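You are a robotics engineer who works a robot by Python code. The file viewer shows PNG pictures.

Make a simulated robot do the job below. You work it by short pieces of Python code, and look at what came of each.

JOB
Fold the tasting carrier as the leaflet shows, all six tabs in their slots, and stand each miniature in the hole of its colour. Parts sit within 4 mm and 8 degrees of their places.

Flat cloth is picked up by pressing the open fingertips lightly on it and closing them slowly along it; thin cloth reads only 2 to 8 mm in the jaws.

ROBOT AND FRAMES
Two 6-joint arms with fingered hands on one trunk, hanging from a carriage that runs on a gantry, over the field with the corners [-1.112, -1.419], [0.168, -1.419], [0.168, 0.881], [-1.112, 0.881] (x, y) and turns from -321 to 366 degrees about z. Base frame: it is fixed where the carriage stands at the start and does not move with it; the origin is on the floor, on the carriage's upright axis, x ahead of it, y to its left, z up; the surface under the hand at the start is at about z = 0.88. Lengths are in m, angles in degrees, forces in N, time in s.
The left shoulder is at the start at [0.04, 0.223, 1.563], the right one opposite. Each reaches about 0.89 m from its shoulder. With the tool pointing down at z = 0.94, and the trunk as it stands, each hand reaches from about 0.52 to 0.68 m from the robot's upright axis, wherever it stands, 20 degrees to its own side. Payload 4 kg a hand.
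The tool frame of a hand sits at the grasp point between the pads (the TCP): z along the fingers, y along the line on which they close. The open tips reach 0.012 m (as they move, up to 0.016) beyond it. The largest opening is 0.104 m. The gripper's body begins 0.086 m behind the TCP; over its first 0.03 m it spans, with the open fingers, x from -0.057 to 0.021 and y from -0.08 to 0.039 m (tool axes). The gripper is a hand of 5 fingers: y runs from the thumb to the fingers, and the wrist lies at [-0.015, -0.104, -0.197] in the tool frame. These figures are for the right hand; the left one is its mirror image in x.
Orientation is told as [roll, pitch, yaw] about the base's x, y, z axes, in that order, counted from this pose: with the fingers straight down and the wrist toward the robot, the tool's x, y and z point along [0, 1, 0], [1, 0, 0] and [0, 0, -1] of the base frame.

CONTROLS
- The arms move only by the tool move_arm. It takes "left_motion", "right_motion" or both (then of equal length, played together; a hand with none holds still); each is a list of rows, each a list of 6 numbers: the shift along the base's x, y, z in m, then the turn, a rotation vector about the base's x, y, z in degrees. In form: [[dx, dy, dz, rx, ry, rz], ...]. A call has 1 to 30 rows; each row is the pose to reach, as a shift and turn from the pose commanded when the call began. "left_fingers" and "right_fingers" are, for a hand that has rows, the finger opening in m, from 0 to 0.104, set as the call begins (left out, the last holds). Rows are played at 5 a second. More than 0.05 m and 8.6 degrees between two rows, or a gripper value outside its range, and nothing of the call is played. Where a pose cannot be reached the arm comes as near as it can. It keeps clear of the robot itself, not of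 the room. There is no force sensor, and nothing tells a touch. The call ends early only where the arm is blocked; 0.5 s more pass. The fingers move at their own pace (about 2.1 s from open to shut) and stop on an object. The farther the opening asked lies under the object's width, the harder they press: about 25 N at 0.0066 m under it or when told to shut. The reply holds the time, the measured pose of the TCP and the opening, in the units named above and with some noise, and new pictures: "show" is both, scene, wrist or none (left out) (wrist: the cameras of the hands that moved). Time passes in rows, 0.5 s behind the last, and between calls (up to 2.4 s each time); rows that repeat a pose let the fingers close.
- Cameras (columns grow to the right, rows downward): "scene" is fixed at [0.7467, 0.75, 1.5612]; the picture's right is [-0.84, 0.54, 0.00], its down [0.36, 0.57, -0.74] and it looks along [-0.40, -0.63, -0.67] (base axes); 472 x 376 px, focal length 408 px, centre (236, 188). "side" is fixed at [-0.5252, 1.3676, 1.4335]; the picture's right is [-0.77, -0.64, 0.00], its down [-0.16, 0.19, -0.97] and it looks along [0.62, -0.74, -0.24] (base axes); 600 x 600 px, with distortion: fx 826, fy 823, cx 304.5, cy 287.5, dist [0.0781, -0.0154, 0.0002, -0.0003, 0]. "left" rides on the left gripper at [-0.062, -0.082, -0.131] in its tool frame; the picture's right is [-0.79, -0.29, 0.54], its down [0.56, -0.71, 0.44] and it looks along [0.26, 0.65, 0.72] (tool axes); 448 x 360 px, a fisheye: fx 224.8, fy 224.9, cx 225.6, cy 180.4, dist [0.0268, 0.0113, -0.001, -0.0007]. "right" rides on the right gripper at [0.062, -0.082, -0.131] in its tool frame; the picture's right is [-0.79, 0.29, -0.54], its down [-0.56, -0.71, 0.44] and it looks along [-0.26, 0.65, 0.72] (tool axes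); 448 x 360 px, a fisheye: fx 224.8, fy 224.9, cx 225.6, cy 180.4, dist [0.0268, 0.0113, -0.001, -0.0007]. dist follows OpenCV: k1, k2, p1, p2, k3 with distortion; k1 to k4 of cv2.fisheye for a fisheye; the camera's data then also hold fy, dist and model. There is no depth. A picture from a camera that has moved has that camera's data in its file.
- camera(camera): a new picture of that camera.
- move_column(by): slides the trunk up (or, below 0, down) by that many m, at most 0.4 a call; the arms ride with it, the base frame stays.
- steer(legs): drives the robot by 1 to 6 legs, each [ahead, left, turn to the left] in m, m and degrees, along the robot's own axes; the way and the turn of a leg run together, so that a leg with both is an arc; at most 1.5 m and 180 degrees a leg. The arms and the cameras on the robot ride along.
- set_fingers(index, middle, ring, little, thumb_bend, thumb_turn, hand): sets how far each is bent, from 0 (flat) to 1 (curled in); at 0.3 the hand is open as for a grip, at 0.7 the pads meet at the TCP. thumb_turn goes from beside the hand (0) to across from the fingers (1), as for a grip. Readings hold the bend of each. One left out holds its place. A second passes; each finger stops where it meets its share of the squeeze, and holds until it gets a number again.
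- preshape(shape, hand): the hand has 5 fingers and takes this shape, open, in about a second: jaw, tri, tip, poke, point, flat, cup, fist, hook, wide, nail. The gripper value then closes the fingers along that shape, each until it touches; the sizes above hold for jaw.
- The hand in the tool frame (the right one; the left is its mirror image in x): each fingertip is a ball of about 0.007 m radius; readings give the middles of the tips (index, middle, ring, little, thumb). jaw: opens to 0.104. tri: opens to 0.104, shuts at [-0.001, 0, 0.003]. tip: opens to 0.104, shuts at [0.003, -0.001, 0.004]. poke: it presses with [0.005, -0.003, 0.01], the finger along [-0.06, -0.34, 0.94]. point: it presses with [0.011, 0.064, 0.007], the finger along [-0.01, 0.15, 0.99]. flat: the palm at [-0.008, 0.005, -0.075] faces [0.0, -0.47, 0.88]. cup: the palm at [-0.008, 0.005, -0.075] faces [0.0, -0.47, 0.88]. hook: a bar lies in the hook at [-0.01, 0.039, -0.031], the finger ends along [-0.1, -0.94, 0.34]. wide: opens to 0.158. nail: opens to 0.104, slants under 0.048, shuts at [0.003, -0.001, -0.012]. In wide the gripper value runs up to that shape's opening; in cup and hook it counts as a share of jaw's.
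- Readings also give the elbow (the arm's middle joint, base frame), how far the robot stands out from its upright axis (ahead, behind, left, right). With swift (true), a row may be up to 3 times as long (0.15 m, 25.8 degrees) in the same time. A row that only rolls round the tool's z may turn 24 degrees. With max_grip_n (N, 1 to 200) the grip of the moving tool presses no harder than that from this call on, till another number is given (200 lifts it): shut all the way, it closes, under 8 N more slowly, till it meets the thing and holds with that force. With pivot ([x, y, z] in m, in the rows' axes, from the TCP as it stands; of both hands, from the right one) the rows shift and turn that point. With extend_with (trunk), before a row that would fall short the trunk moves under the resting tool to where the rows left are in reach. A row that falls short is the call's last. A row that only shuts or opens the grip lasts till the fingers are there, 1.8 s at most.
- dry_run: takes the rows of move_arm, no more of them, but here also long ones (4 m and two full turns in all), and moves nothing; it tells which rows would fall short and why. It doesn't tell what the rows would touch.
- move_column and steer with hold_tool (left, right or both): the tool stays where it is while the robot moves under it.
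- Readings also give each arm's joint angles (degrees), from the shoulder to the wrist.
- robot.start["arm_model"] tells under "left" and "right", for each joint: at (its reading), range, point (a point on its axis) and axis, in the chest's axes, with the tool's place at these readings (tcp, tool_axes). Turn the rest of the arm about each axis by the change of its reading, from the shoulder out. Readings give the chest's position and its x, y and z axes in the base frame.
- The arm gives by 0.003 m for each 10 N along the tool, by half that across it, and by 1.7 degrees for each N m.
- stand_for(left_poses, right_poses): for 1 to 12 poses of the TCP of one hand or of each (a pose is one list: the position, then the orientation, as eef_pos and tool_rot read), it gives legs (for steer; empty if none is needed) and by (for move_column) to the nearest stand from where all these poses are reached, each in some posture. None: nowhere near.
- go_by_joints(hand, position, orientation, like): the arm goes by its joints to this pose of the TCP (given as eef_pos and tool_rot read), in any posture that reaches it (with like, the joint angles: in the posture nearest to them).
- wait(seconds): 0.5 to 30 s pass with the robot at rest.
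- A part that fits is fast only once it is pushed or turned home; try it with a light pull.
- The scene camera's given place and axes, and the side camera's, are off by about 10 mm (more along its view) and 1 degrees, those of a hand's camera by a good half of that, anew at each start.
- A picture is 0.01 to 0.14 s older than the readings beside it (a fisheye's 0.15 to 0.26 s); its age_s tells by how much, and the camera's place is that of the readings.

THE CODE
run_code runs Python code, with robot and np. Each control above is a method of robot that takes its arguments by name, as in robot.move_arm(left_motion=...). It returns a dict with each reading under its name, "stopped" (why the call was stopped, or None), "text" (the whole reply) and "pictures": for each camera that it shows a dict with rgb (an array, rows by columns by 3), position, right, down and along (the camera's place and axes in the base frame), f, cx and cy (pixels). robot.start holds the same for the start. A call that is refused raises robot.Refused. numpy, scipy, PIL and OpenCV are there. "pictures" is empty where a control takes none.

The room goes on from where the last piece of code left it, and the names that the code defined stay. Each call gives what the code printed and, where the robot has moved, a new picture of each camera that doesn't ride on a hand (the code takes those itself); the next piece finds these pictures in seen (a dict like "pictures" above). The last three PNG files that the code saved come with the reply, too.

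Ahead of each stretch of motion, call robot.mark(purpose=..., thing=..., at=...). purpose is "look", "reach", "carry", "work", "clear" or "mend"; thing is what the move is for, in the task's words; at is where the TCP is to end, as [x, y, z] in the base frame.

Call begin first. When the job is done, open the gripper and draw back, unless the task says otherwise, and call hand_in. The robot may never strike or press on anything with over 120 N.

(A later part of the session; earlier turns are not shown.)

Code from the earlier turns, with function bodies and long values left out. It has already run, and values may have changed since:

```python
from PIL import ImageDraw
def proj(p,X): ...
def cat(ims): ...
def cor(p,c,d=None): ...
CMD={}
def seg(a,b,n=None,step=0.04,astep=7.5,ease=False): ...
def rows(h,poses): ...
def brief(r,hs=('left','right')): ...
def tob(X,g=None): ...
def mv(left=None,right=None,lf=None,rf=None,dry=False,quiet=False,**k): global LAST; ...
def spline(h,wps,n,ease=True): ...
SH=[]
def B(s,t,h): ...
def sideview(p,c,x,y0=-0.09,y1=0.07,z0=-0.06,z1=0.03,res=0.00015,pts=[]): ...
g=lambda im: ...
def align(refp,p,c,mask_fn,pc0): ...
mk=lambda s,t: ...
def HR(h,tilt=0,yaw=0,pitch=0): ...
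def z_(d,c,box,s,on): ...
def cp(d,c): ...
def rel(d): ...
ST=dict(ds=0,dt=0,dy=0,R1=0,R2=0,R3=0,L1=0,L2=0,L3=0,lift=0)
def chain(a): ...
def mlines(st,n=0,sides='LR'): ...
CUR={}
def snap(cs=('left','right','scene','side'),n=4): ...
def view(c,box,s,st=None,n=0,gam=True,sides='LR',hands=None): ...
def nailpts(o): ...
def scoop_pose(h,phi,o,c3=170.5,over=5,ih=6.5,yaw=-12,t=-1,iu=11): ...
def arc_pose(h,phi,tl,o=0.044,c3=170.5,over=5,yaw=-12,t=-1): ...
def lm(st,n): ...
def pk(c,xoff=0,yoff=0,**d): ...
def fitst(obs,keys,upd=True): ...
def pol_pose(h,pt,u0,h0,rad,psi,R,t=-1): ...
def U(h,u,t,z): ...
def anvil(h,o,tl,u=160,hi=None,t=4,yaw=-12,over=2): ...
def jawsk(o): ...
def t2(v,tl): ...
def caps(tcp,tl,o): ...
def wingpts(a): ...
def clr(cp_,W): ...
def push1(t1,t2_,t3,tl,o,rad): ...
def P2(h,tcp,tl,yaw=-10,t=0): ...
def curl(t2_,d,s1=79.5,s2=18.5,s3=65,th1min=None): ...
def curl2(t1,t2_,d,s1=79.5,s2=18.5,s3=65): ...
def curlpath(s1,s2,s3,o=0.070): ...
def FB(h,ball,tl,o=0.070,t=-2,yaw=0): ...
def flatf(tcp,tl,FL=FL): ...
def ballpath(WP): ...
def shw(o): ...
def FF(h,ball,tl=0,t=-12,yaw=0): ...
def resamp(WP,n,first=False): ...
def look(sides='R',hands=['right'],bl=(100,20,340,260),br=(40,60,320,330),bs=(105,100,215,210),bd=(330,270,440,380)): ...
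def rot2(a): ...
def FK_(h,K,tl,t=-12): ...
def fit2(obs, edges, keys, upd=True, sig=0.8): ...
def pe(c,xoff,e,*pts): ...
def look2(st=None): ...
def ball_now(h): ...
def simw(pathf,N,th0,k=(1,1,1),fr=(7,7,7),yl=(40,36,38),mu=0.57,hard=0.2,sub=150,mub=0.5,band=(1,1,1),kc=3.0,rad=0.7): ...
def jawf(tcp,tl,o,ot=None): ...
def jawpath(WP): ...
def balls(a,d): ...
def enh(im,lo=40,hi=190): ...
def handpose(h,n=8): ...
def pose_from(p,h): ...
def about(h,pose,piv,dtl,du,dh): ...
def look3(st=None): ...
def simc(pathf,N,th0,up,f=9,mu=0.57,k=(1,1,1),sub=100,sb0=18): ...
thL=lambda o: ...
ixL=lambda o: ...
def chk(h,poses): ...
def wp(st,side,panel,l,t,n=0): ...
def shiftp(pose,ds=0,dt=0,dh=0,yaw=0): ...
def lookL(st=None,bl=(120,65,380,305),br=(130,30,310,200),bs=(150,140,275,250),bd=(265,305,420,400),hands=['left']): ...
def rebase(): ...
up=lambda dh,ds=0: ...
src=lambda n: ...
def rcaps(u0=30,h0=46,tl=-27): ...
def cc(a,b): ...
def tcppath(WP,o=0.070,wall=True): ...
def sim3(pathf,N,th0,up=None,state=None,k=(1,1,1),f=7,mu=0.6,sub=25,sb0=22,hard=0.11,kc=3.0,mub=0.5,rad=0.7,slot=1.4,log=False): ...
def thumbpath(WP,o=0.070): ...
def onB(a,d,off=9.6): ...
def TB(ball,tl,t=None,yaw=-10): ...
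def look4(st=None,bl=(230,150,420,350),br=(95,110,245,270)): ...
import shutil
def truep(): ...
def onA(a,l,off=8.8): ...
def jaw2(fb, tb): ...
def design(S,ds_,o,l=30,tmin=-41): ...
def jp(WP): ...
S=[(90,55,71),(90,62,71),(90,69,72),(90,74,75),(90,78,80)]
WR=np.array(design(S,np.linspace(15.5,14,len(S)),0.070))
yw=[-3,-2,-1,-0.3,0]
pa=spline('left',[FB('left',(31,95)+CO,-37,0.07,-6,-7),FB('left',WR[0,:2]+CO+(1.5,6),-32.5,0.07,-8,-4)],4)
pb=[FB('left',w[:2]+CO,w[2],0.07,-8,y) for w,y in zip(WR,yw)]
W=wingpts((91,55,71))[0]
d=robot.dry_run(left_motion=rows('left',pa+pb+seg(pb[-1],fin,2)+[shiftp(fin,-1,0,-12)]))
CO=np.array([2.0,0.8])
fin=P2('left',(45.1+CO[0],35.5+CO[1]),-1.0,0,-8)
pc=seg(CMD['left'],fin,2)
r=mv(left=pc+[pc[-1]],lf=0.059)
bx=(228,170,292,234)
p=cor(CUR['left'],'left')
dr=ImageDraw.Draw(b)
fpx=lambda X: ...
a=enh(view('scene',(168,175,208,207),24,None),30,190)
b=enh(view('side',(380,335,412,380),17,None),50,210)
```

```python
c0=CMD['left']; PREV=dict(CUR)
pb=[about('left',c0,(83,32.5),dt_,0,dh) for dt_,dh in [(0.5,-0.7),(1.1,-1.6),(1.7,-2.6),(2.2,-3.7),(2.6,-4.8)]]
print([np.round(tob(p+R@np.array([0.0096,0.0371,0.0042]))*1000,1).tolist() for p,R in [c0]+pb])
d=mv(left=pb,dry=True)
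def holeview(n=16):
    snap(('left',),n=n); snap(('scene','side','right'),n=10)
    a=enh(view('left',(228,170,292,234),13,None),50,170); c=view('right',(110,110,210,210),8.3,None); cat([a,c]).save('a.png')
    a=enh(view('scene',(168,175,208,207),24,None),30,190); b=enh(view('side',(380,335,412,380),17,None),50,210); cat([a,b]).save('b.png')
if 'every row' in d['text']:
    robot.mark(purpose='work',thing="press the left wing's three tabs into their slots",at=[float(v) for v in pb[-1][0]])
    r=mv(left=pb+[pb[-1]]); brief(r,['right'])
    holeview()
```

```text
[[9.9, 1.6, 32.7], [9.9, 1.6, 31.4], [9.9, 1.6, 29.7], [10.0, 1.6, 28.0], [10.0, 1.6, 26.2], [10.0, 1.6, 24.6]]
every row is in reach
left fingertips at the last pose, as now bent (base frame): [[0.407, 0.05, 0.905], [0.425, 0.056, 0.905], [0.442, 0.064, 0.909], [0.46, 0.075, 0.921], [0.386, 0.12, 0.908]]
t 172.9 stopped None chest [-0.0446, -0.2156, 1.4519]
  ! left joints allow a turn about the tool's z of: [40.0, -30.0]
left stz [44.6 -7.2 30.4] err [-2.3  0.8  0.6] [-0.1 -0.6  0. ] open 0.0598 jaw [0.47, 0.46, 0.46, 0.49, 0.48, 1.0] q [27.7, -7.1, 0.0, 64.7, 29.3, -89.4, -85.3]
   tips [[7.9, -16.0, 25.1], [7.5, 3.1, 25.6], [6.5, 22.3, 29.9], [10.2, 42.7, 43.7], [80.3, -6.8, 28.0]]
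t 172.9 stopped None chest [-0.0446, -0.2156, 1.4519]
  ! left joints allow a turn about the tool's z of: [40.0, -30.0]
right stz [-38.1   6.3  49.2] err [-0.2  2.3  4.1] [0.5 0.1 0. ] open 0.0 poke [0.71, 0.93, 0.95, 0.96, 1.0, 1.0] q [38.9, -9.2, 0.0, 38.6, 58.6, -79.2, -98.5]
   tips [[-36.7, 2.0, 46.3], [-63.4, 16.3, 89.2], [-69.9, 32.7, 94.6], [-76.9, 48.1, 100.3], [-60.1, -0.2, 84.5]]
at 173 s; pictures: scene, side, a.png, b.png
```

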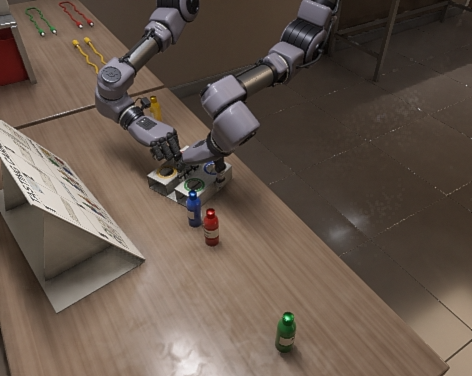

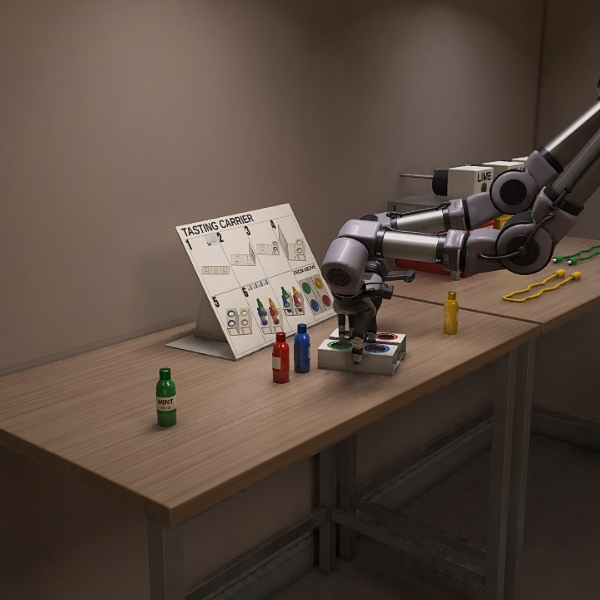

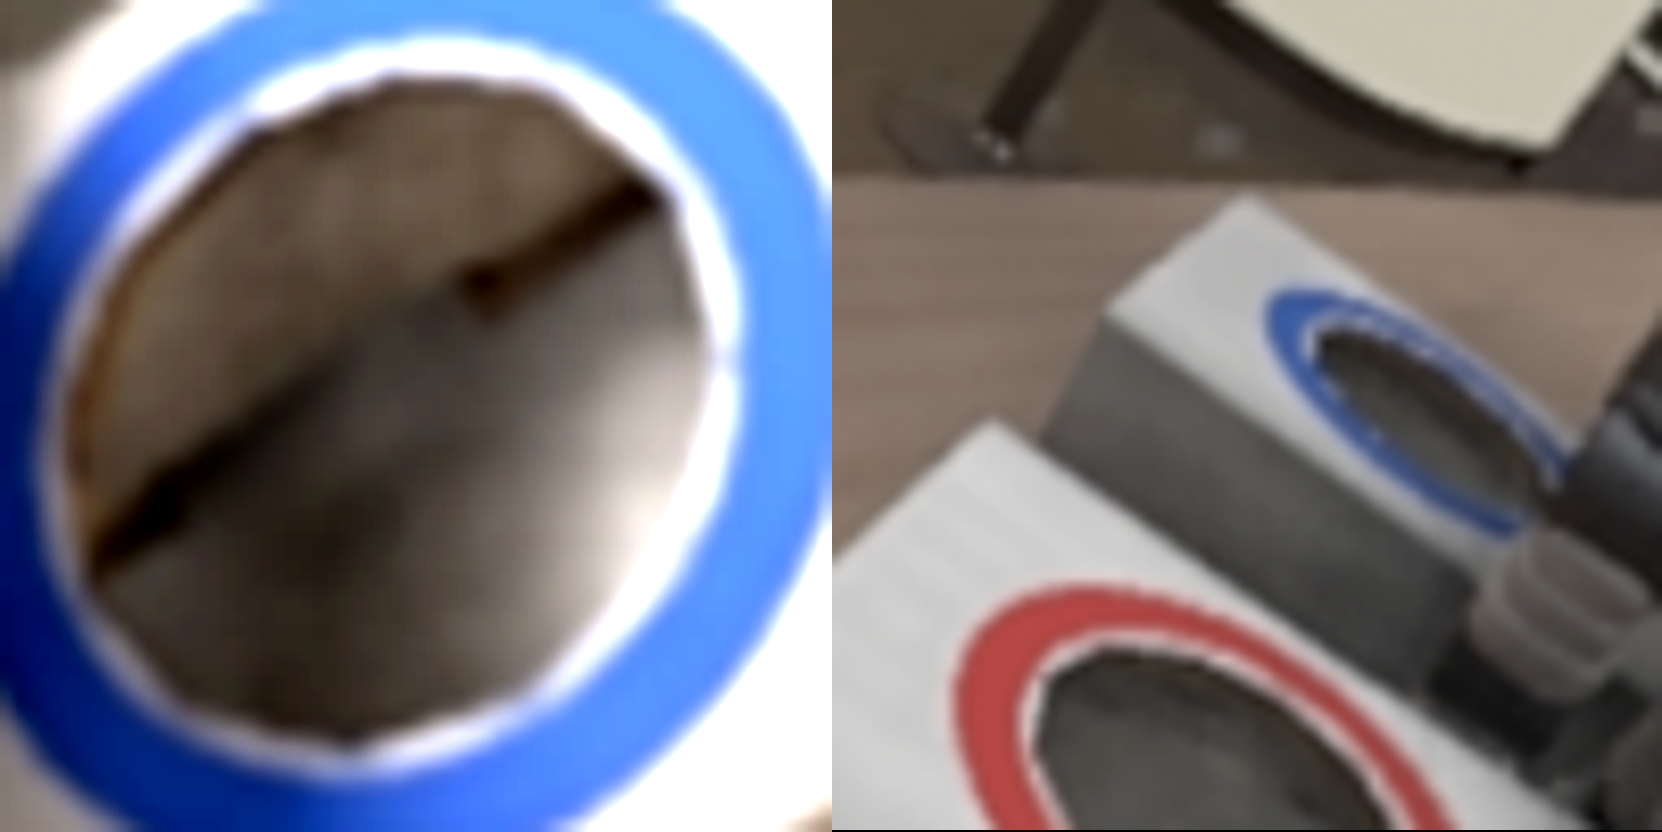

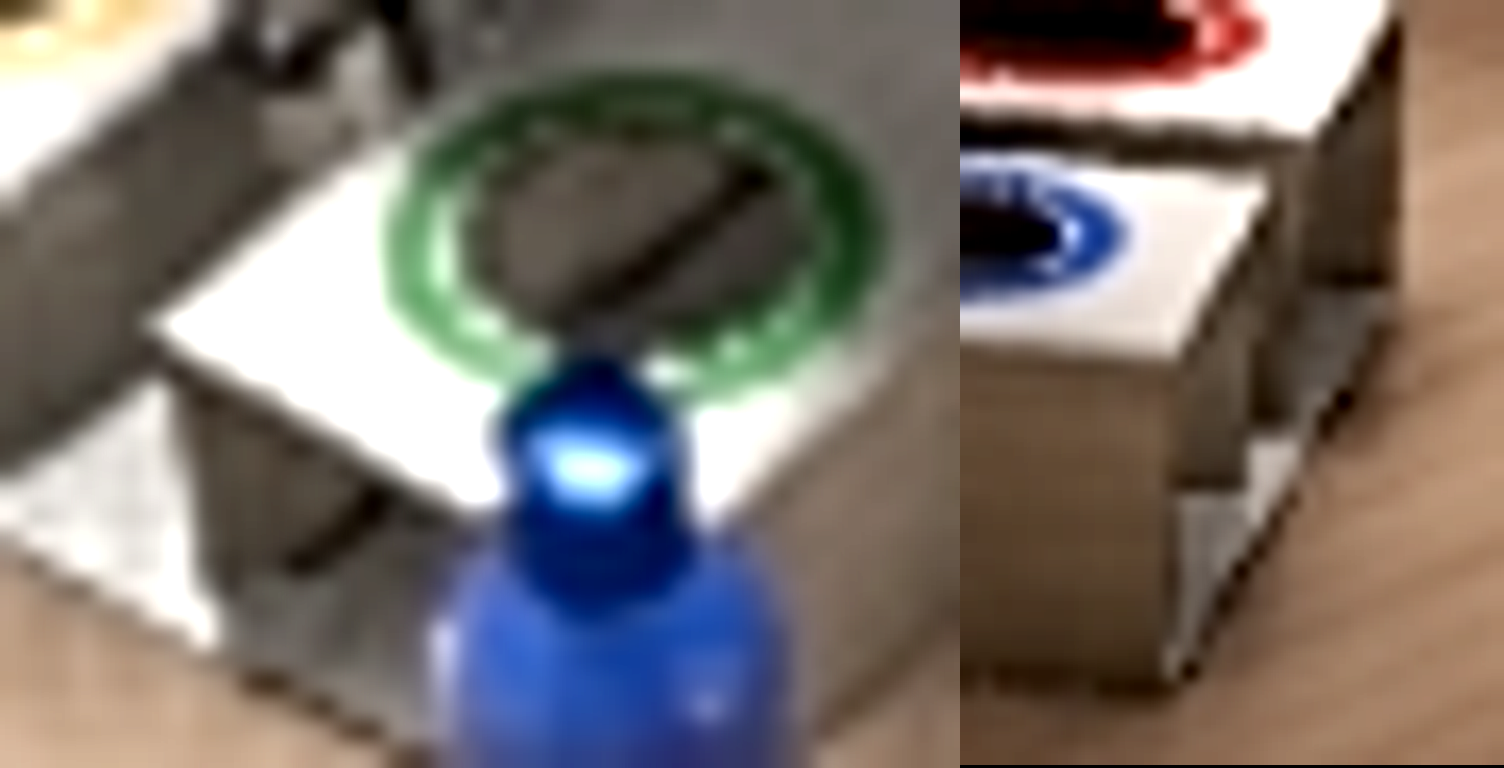

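```python
c0=CMD['left']
pb=[about('left',c0,(83,30),0,du,dh) for du,dh in [(0.3,0),(0.7,0),(1.0,-0.4),(1.0,-1.0)]]
robot.mark(purpose='work',thing="slide the left wing's tabs into their slots",at=[float(v) for v in pb[-1][0]])
r=mv(left=pb,lf=0.0558); print(r['left_fingertips'])
holeview()
p=cor(CUR['side'],'side')
for l2 in(86,88,90): print(l2,np.round((proj(p,lm(dict(ST,L1=90,L2=l2,L3=180-l2),'c3_L_N_o'))+0.5-(380,335))*17+(960,0)))
print(np.round((proj(p,lm(ST,'c3_R_N_o'))+0.5-(380,335))*17+(960,0)),np.round((proj(p,lm(ST,'c2_L_N_o'))+0.5-(380,335))*17+(960,0)))
```

```text
t 174.4 stopped None chest [-0.0446, -0.2155, 1.4518]
  ! left joints allow a turn about the tool's z of: [40.0, -30.0]
left stz [46.8 -7.6 28.6] err [-1.1  0.4 -0.2] [-0.  -0.2  0. ] open 0.0561 jaw [0.48, 0.47, 0.48, 0.48, 0.49, 1.0] q [27.9, -7.0, 0.0, 64.0, 29.1, -89.2, -85.5]
   tips [[11.7, -16.4, 23.6], [10.8, 3.1, 23.6], [10.3, 22.0, 28.0], [9.4, 43.5, 40.8], [81.6, -7.5, 26.7]]
[[-0.0089, 0.0353, 0.0041], [0.0106, 0.0362, 0.0041], [0.0296, 0.0366, -0.0002], [0.0511, 0.0371, -0.013], [0.0001, -0.0347, 0.0028]]
86 [1273.  173.]
88 [1273.  190.]
90 [1272.  206.]
[1317.  134.] [1177.  349.]
at 175 s; pictures: scene, side, a.png, b.png
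```

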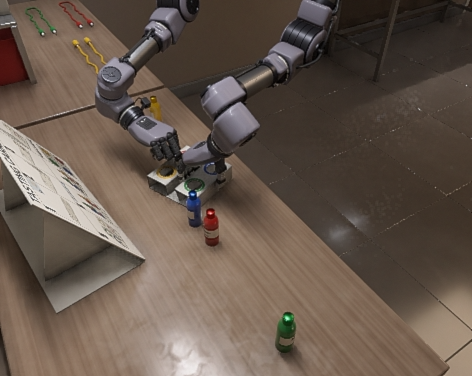

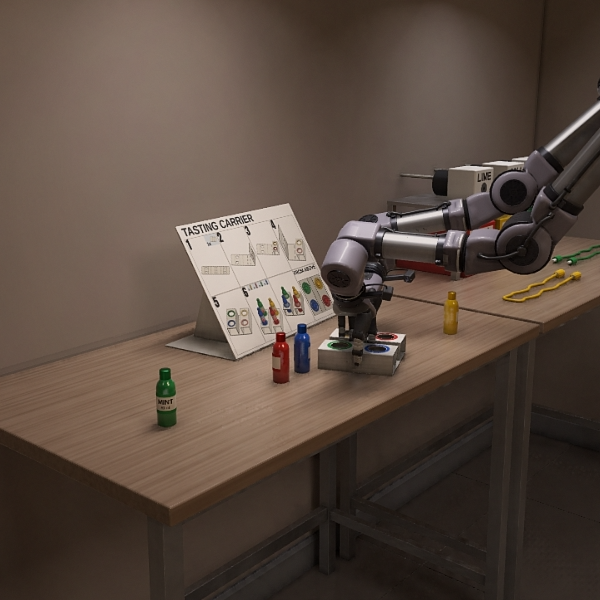

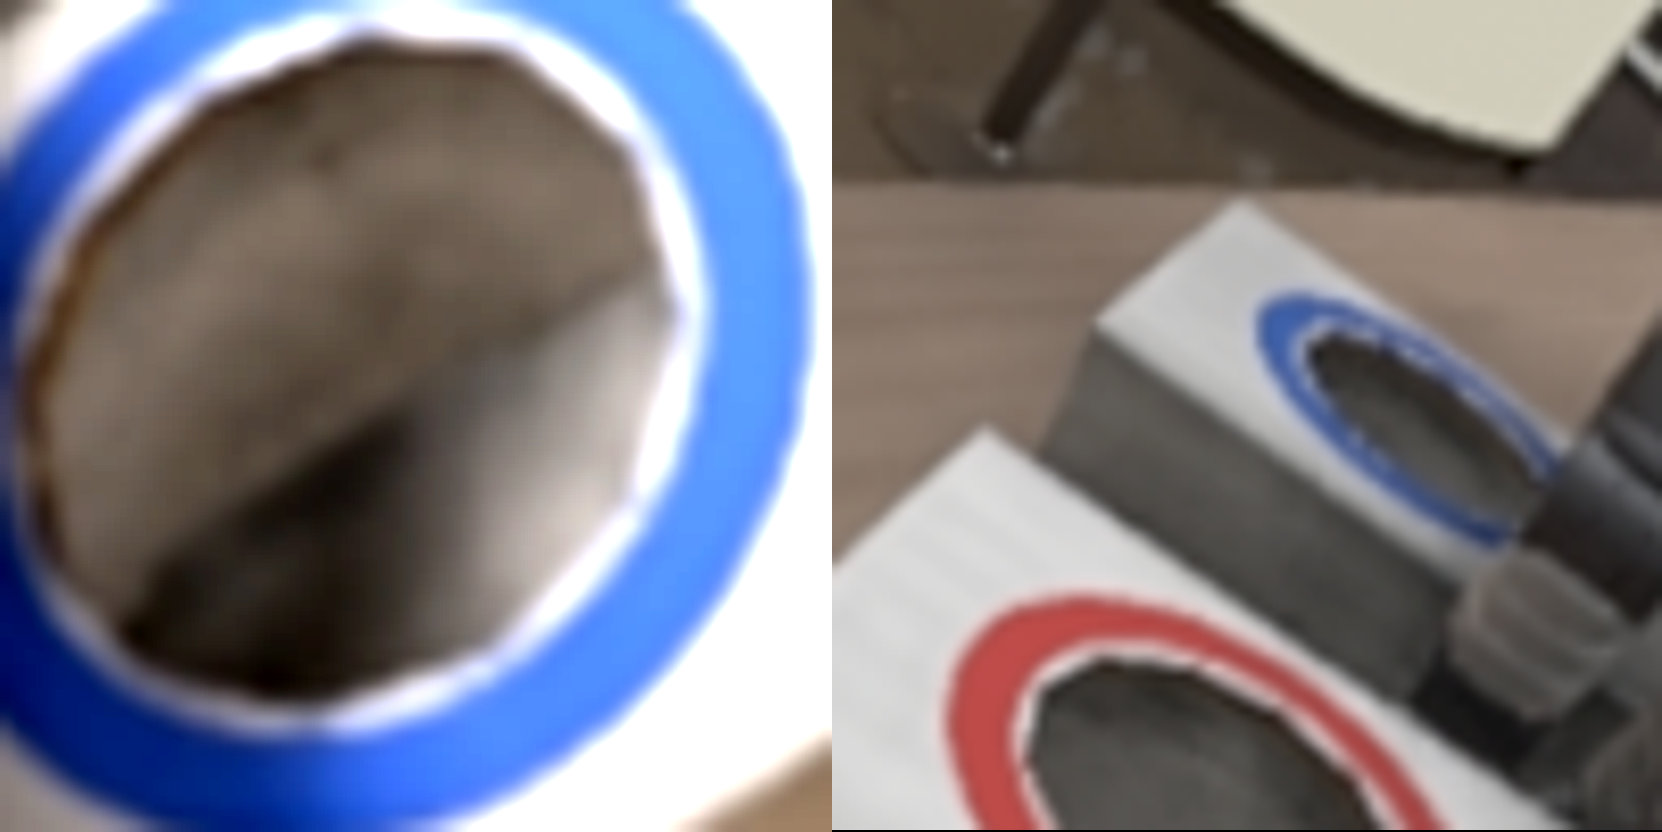

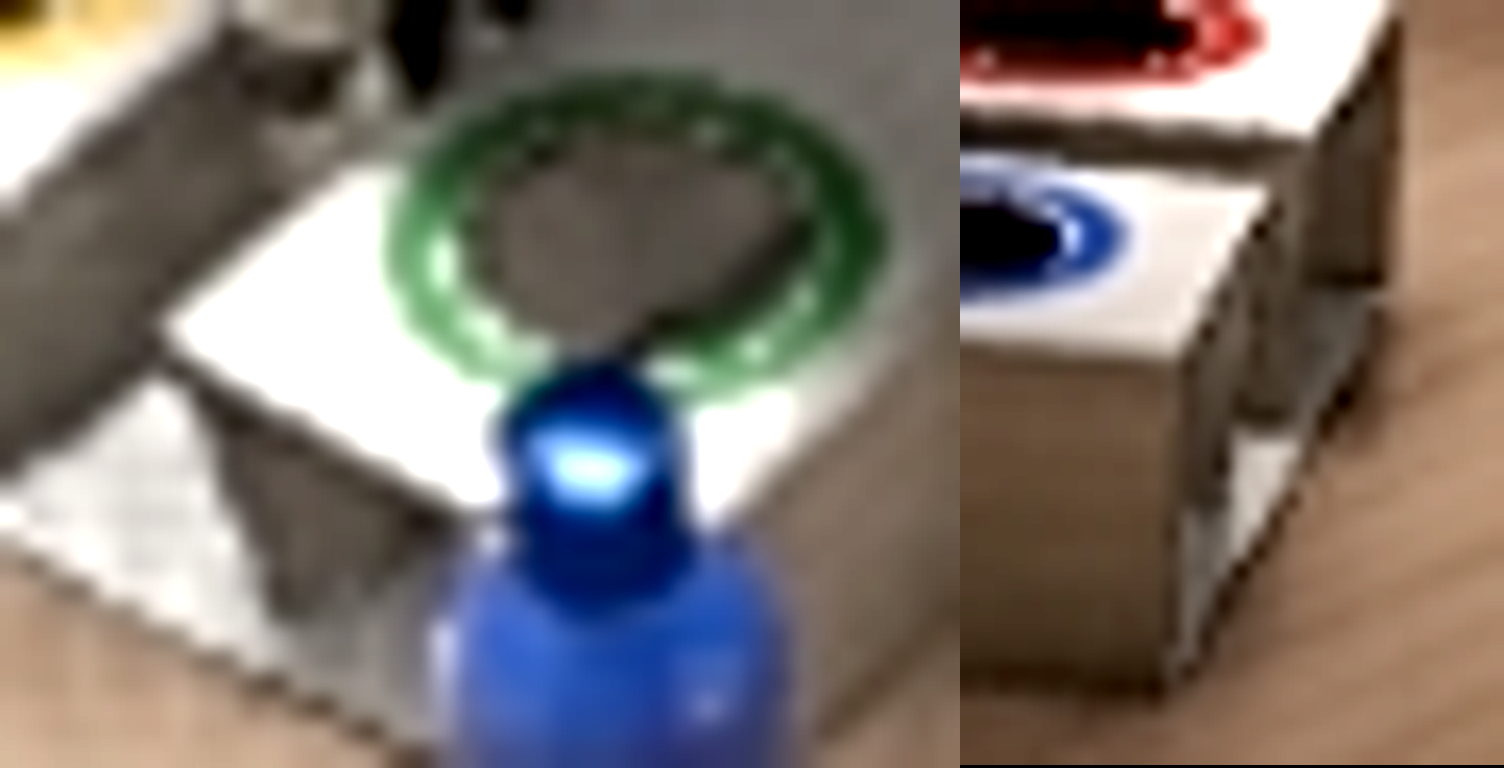

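```python
c0=CMD['left']
pb=[about('left',c0,(83,30),0,du,dh) for du,dh in [(0,0),(0,-0.3),(0,-0.8)]]
robot.mark(purpose='mend',thing="left wing's tabs: back over their slots",at=[float(v) for v in pb[-1][0]])
r=mv(left=pb,lf=0.0607); print(r['left_fingertips'])
holeview()
```

```text
t 176.0 stopped None chest [-0.0447, -0.2155, 1.4518]
  ! left joints allow a turn about the tool's z of: [40.0, -30.0]
left stz [45.3 -8.9 28.5] err [-2.6 -0.9  0.5] [0. 0. 0.] open 0.0608 jaw [0.46, 0.45, 0.46, 0.46, 0.47, 1.0] q [27.8, -7.0, 0.0, 63.9, 29.1, -89.1, -85.4]
   tips [[7.2, -18.0, 23.5], [7.0, 1.0, 23.6], [6.9, 20.3, 27.8], [7.4, 42.2, 39.3], [81.9, -7.4, 26.5]]
[[-0.0091, 0.0383, 0.004], [0.0099, 0.0385, 0.0039], [0.0292, 0.0385, -0.0003], [0.0511, 0.0376, -0.0118], [0.0015, -0.0365, 0.003]]
at 176 s; pictures: scene, side, a.png, b.png
```

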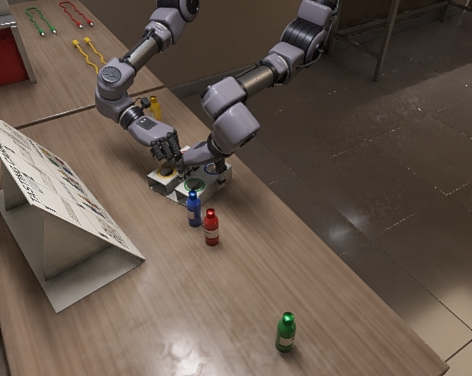

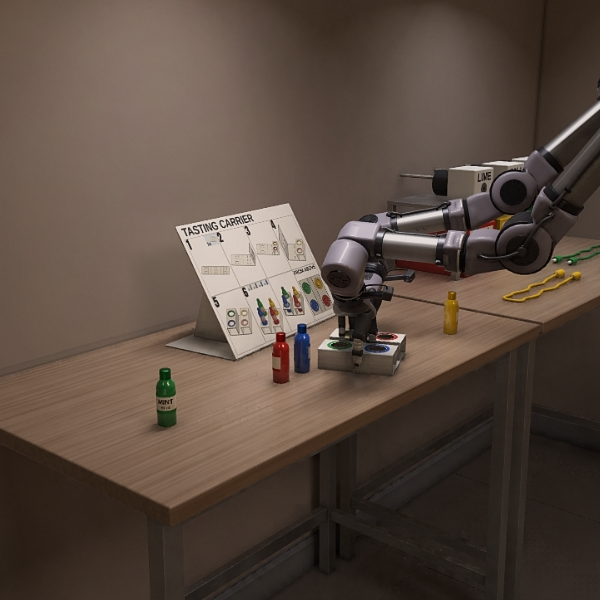

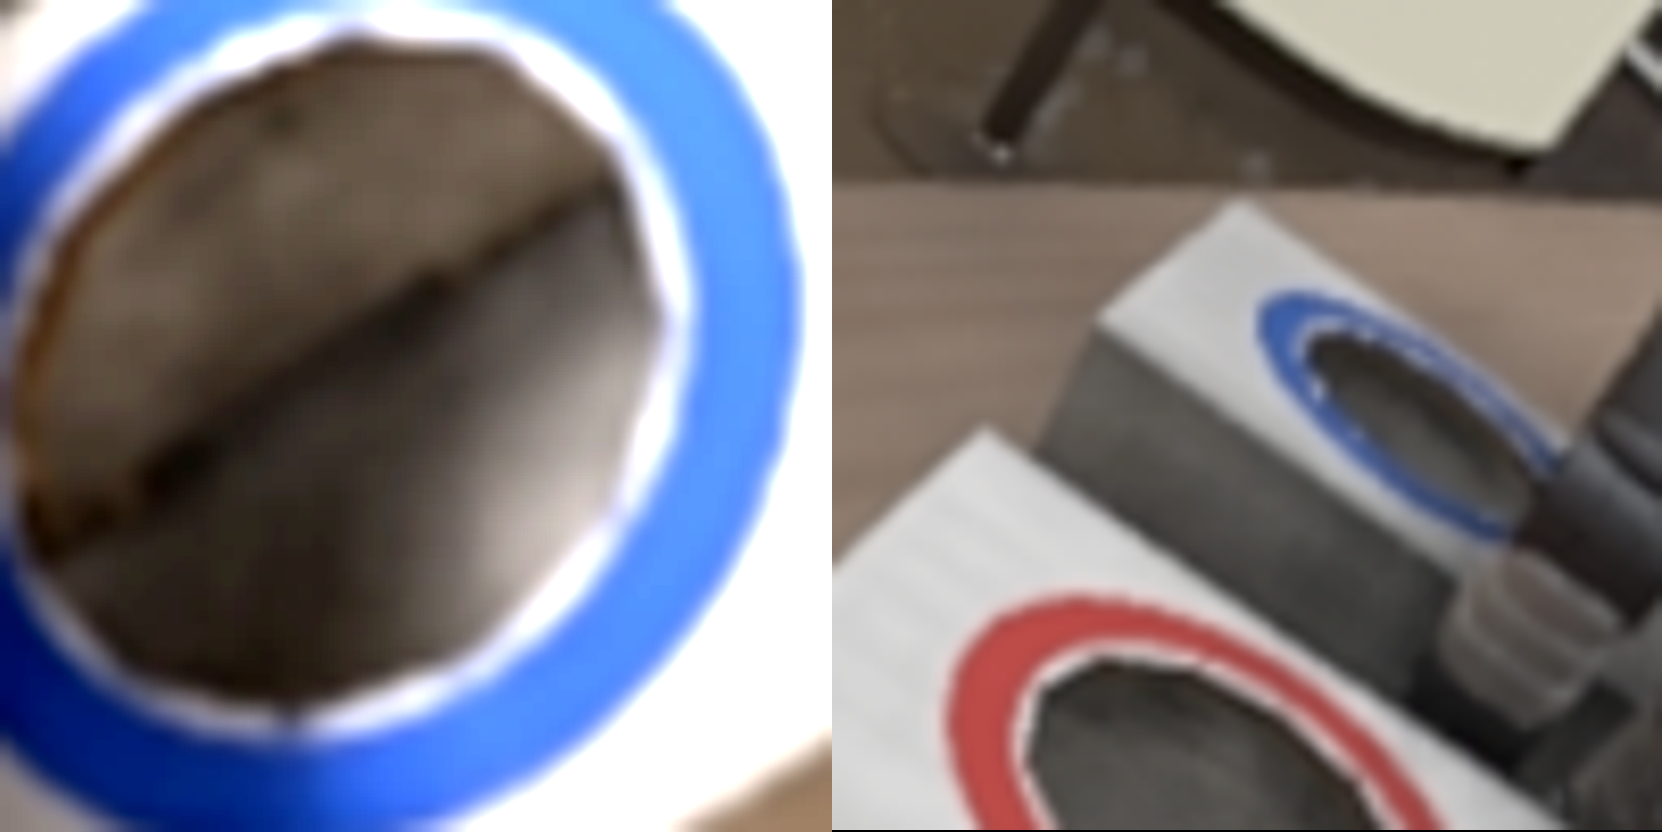

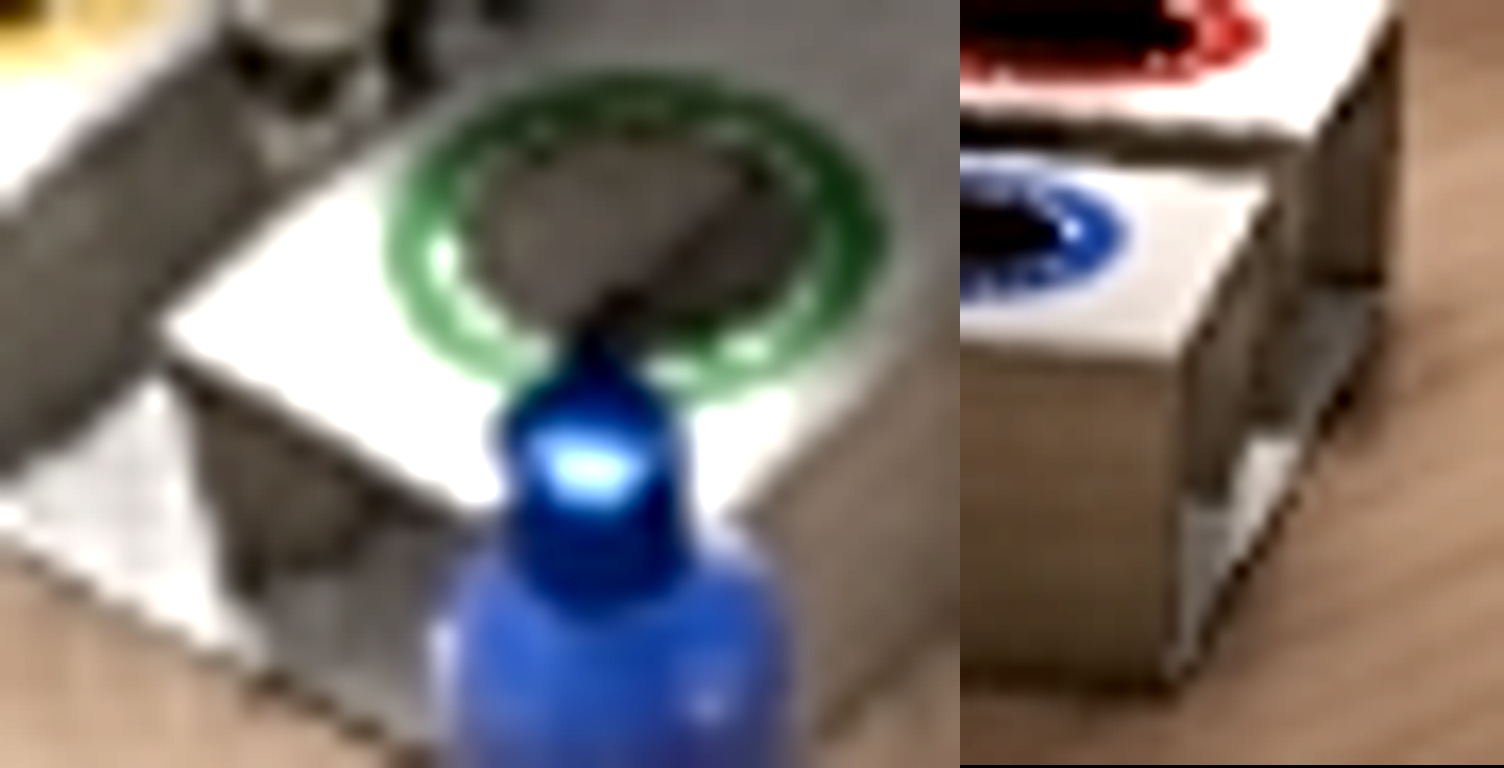

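```python
c0=CMD['left']
pb=[about('left',c0,(83,30),0,du,dh) for du,dh in [(0,-0.8),(0,-1.7),(0.1,-2.7),(0.3,-3.7),(0.5,-4.6)]]
robot.mark(purpose='work',thing="press the left wing's three tabs into their slots",at=[float(v) for v in pb[-1][0]])
r=mv(left=pb); print(r['left_fingertips'])
holeview()
```

```text
t 177.2 stopped None chest [-0.0447, -0.2153, 1.4519]
  ! left joints allow a turn about the tool's z of: [30.0, -30.0]
left stz [45.9 -7.6 24.2] err [-2.6  0.4  0.8] [-0.3 -0.3  0. ] open 0.0603 jaw [0.46, 0.45, 0.46, 0.46, 0.47, 1.0] q [27.9, -6.7, 0.0, 63.1, 29.8, -88.4, -85.9]
   tips [[7.7, -16.7, 19.4], [7.5, 2.3, 19.5], [7.4, 21.6, 23.8], [7.2, 42.5, 35.7], [82.5, -6.2, 22.0]]
[[-0.0091, 0.0383, 0.004], [0.0099, 0.0385, 0.0039], [0.0292, 0.0385, -0.0003], [0.0502, 0.0385, -0.0122], [0.0015, -0.0365, 0.003]]
at 177 s; pictures: scene, side, a.png, b.png
```

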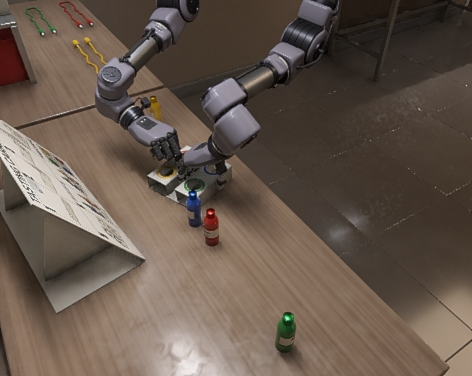

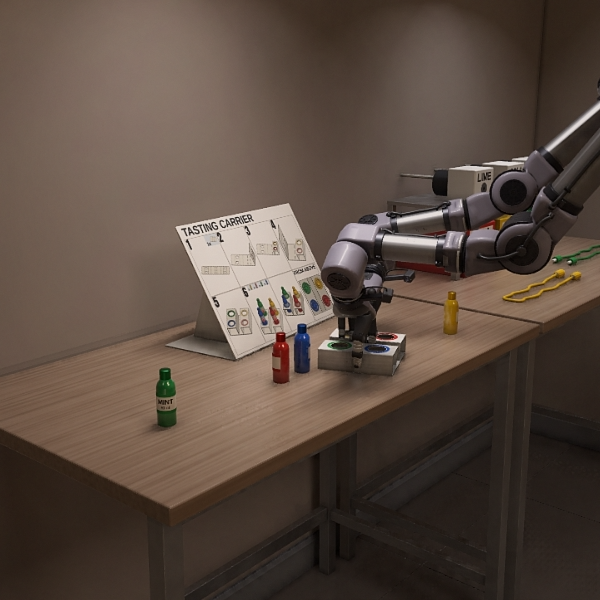

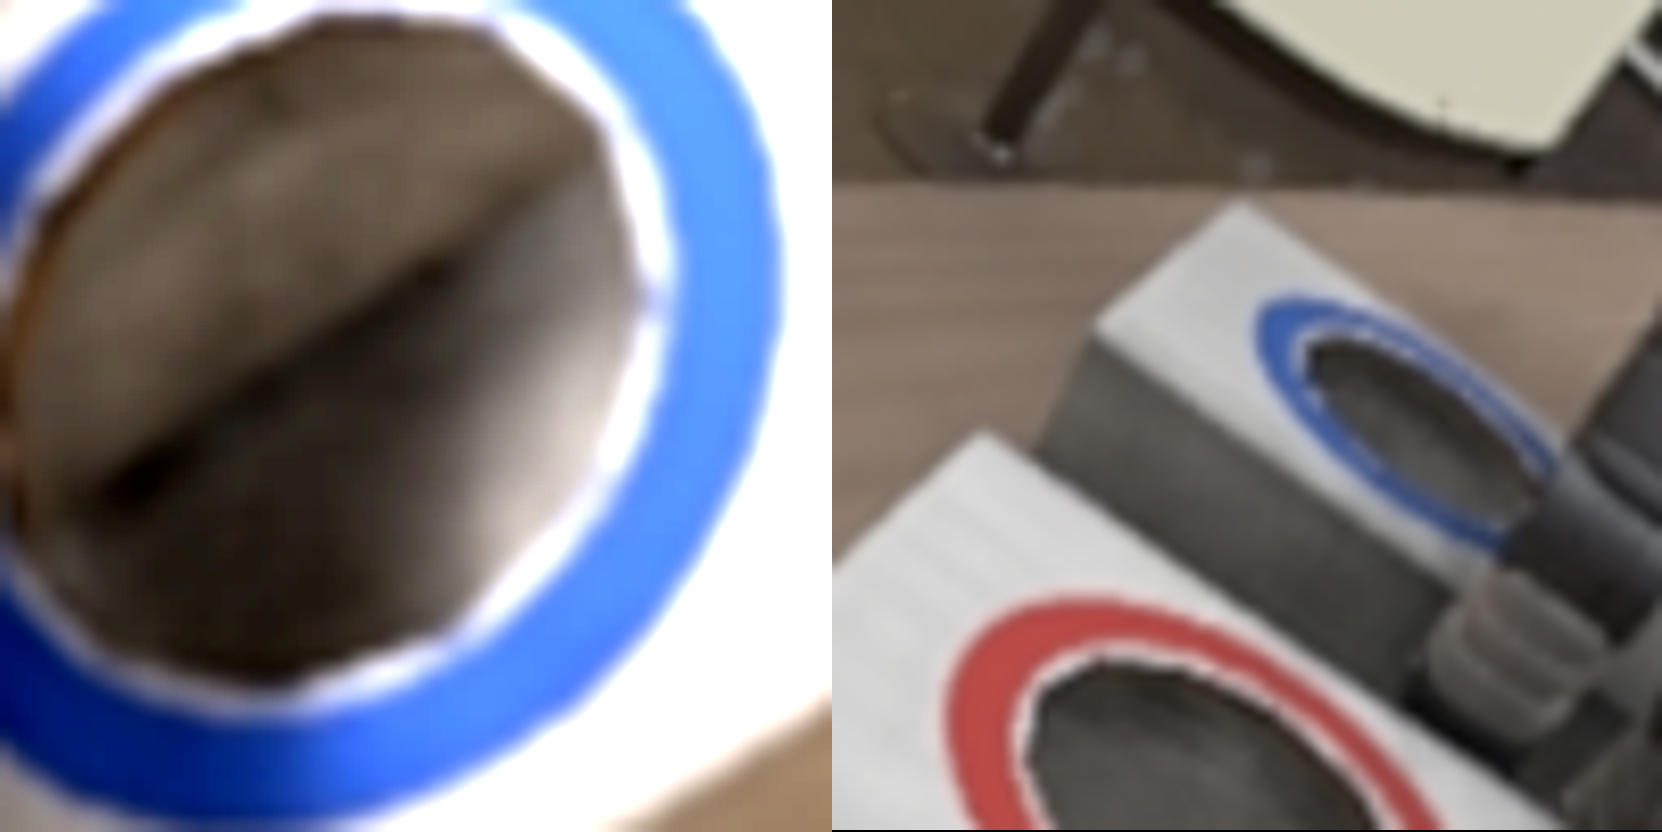

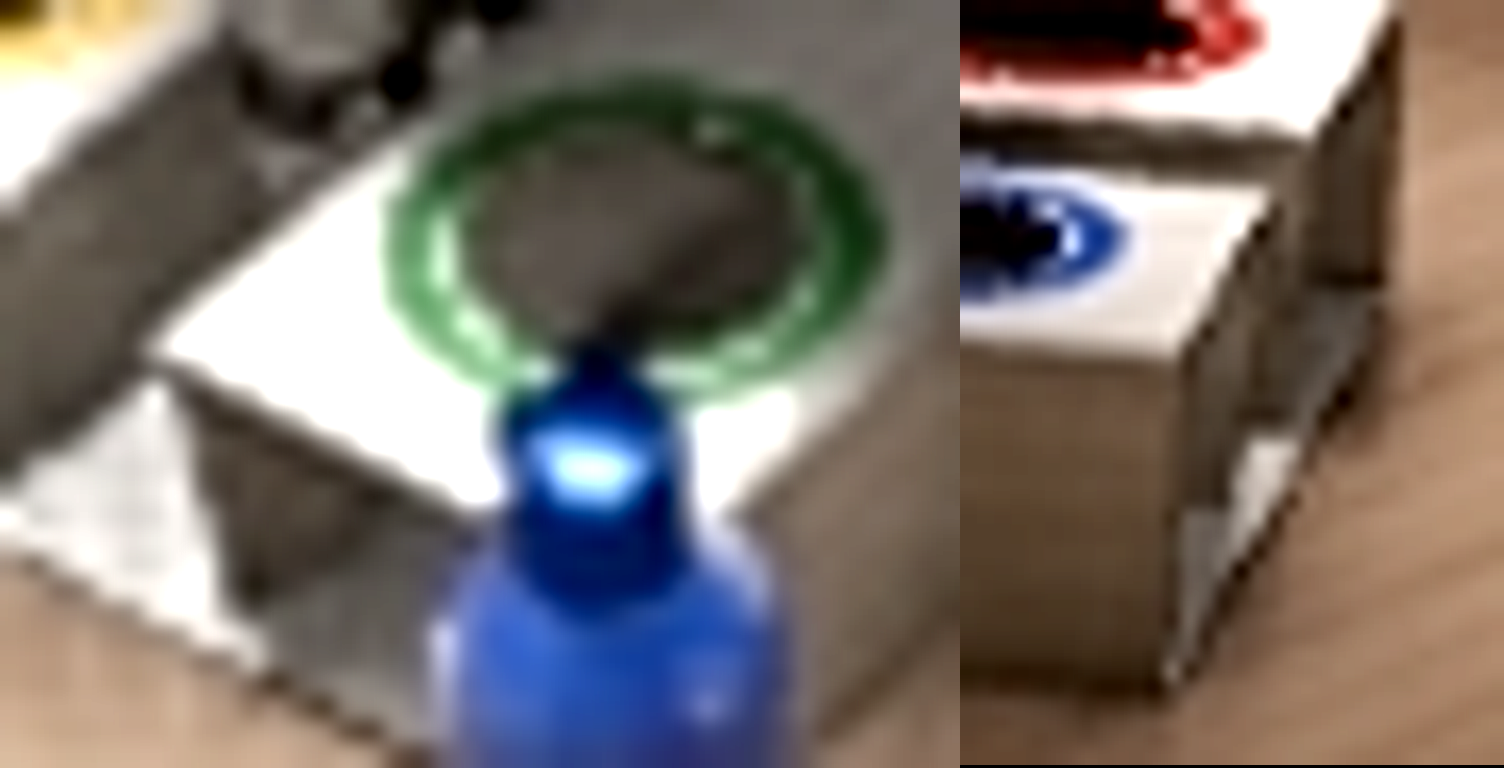

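```python
c0=CMD['left']
pb=[about('left',c0,(83,30),0,du,dh) for du,dh in [(-0.2,-1.2),(-0.4,-2.5),(-0.5,-3.8),(-0.5,-5.0),(-0.5,-6.0)]]
robot.mark(purpose='work',thing="push the left wing's tabs home",at=[float(v) for v in pb[-1][0]])
r=mv(left=pb,lf=0.0563); print(r['left_fingertips']); brief(r,['right'])
holeview()
```

```text
t 178.6 stopped None chest [-0.0446, -0.2153, 1.4518]
  ! left joints allow a turn about the tool's z of: [30.0, -40.0]
left stz [46.1 -6.6 20. ] err [-1.9  1.4  2.6] [-0.6 -0.7 -0.2] open 0.0574 jaw [0.47, 0.47, 0.47, 0.47, 0.49, 1.0] q [28.2, -6.5, 0.0, 61.8, 30.4, -87.5, -86.8]
   tips [[9.8, -15.6, 15.1], [9.0, 2.7, 15.3], [6.9, 22.5, 20.6], [7.4, 44.7, 32.8], [81.5, -6.9, 17.5]]
[[-0.0089, 0.0364, 0.0044], [0.0094, 0.0371, 0.0043], [0.0292, 0.0391, -0.0009], [0.0515, 0.0384, -0.0129], [-0.0005, -0.0354, 0.003]]
t 178.6 stopped None chest [-0.0446, -0.2153, 1.4518]
  ! left joints allow a turn about the tool's z of: [30.0, -40.0]
right stz [-38.2   6.4  49.2] err [-0.3  2.5  4.1] [0.5 0.1 0. ] open 0.0 poke [0.71, 0.93, 0.95, 0.96, 1.0, 1.0] q [38.9, -9.2, 0.0, 38.6, 58.6, -79.3, -98.5]
   tips [[-36.8, 2.1, 46.3], [-63.5, 16.5, 89.2], [-69.9, 32.9, 94.6], [-77.0, 48.3, 100.3], [-60.1, -0.1, 84.5]]
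at 179 s; pictures: scene, side, a.png, b.png
```

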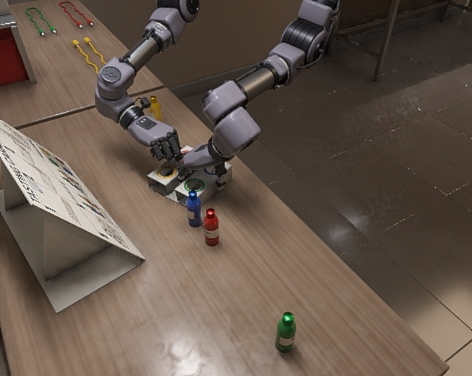

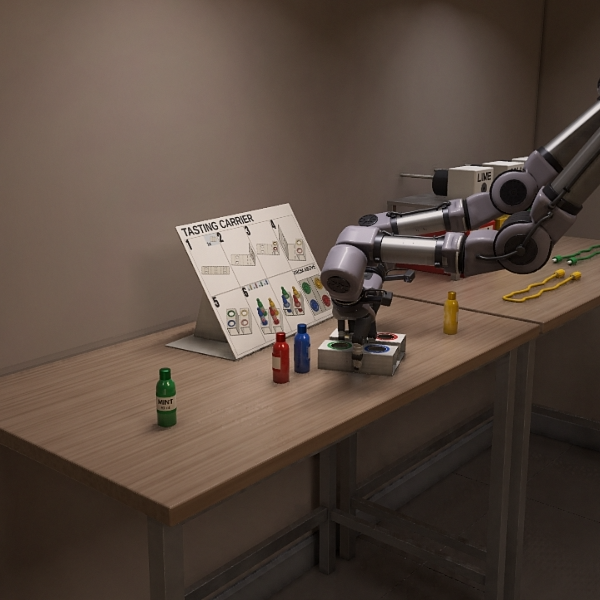

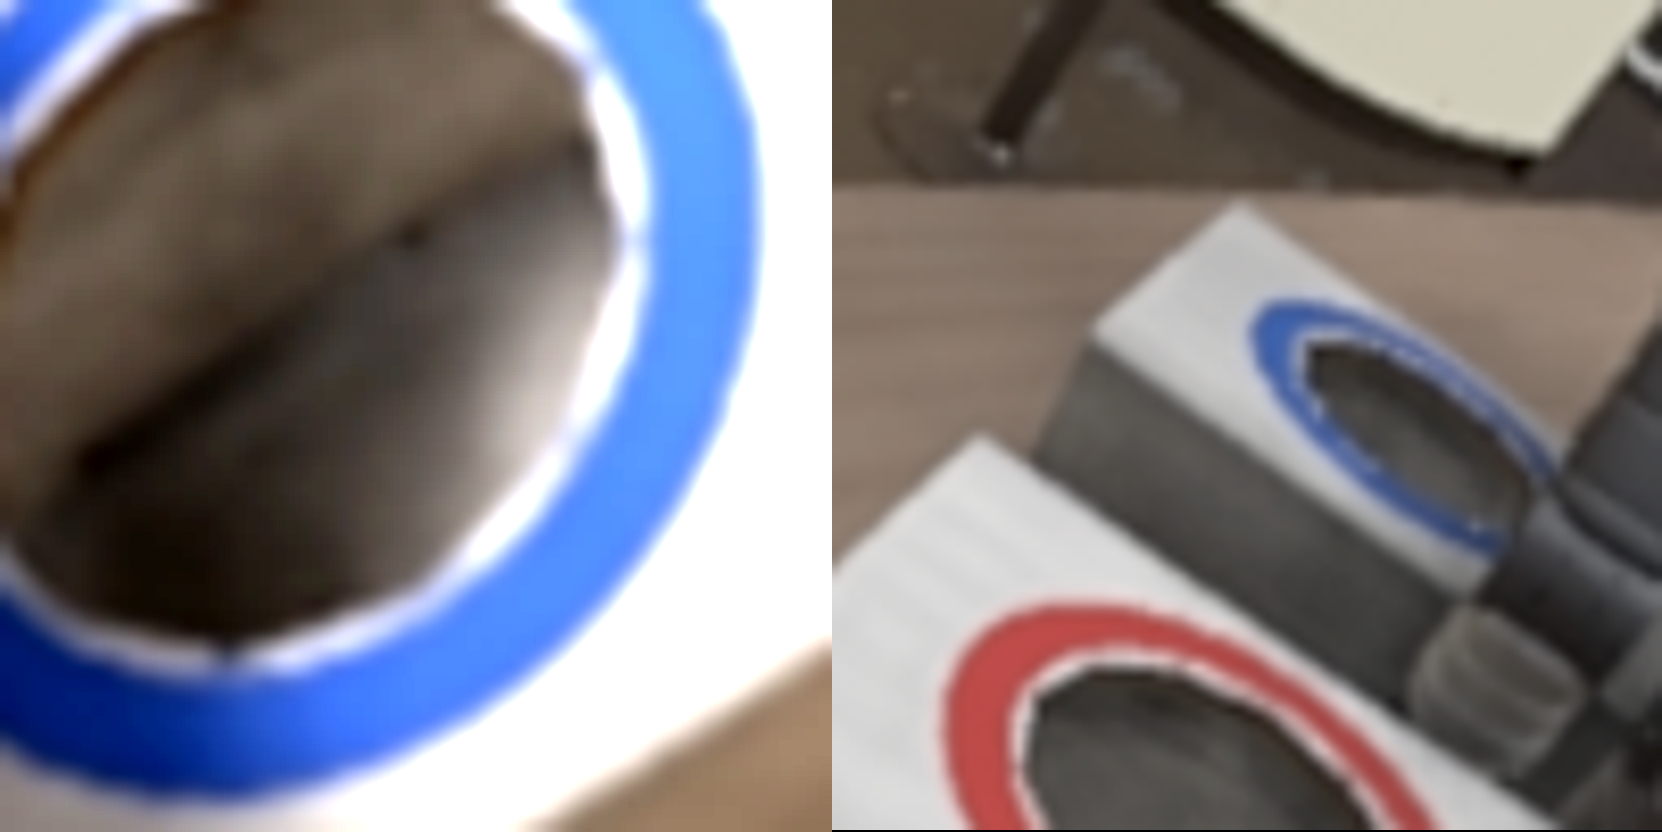

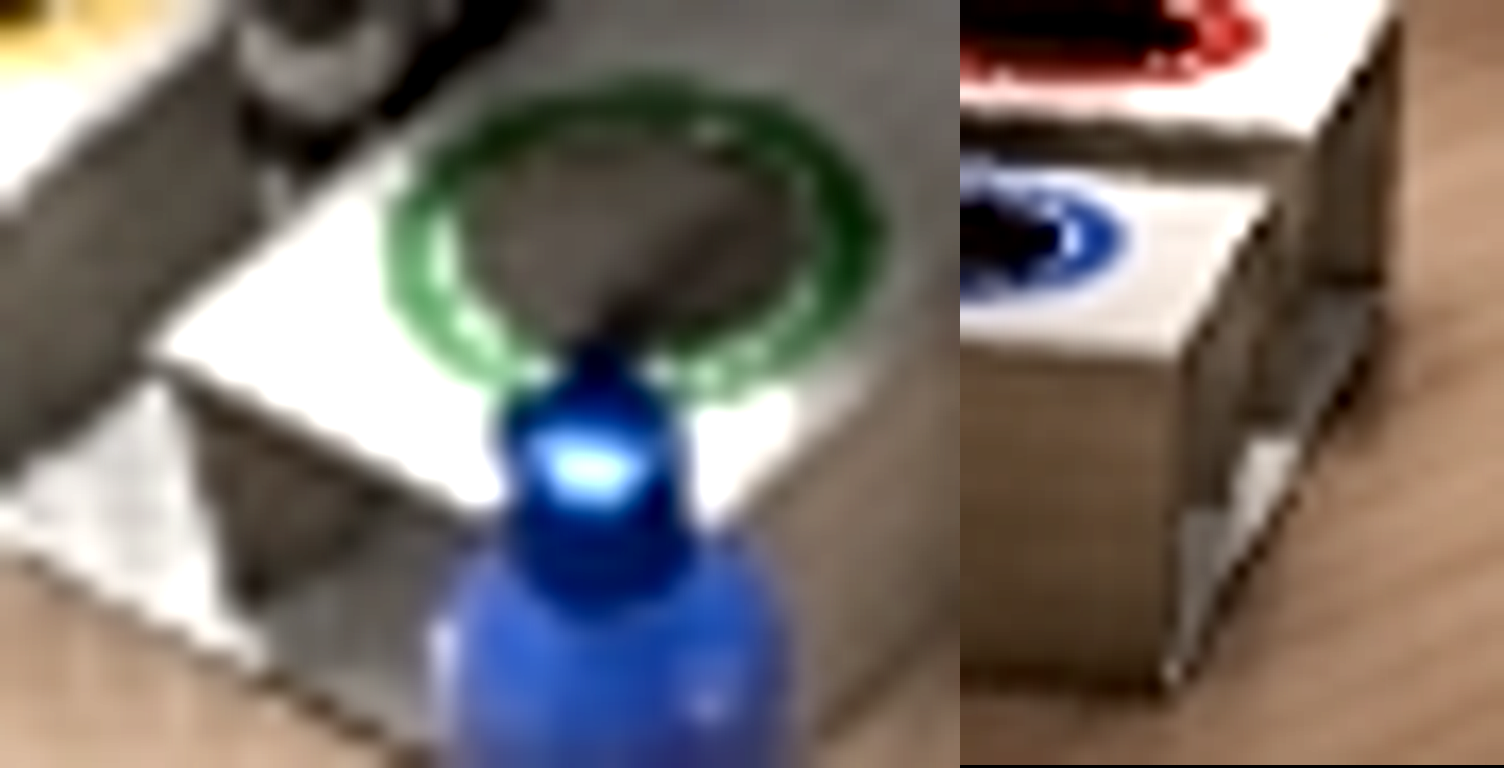

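```python
from scipy.ndimage import map_coordinates
def edgeh(pic,c,u_,ts,hs=np.arange(32,50,0.1),sign=1):
    p=cor(pic,c); g=p['rgb'].astype(float).mean(2); prof=[]
    for t in ts:
        Q=proj(p,np.array([B(u_,t,h) for h in hs])); prof.append(map_coordinates(g,[Q[:,1],Q[:,0]],order=3))
    pr=np.mean(prof,0); gr=sign*np.gradient(pr); m=(hs>36.5)&(hs<45.5); i=np.argmax(np.where(m,gr,-9)); w=np.clip(gr[i-15:i+16],0,None)
    return round(float((hs[i-15:i+16]*w).sum()/w.sum()),2)
ts=np.arange(-70,-35,1.0)
for d_ in [x for x in SH if 'side' in x][-9:]:
    print(d_['r']['time'],'L inner',edgeh(d_['side'],'side',14.6,ts,sign=-1),'R inner',edgeh(d_['side'],'side',-14.6,ts,sign=1),'L outer',edgeh(d_['side'],'side',75.4,ts,sign=1),'R outer',edgeh(d_['side'],'side',-75.4,np.arange(-72,-58,1.0),sign=-1))
p=cor(CUR['side'],'side')
print([np.round(proj(p,B(u_,-50,h_)),2) for u_,h_ in((14.6,40),(14.6,41),(13.6,40))])
```

```text
166.5 L inner 43.3 R inner 38.02 L outer 39.5 R outer 38.79
169.8 L inner 39.08 R inner 37.17 L outer 39.8 R outer 38.81
171.0 L inner 42.93 R inner 38.67 L outer 39.96 R outer 38.81
171.0 L inner 42.92 R inner 38.67 L outer 39.96 R outer 38.81
172.9 L inner 42.25 R inner 38.75 L outer 39.87 R outer 38.8
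174.4 L inner 41.76 R inner 38.77 L outer 39.88 R outer 38.88
176.0 L inner 42.14 R inner 38.79 L outer 39.87 R outer 38.81
177.2 L inner 40.83 R inner 38.79 L outer 39.96 R outer 38.81
178.6 L inner 40.81 R inner 38.78 L outer 39.95 R outer 38.87
[array([385.53, 344.94]), array([385.54, 344.47]), array([385.62, 344.8 ])]
at 179 s; pictures: none, as the robot has not moved
```

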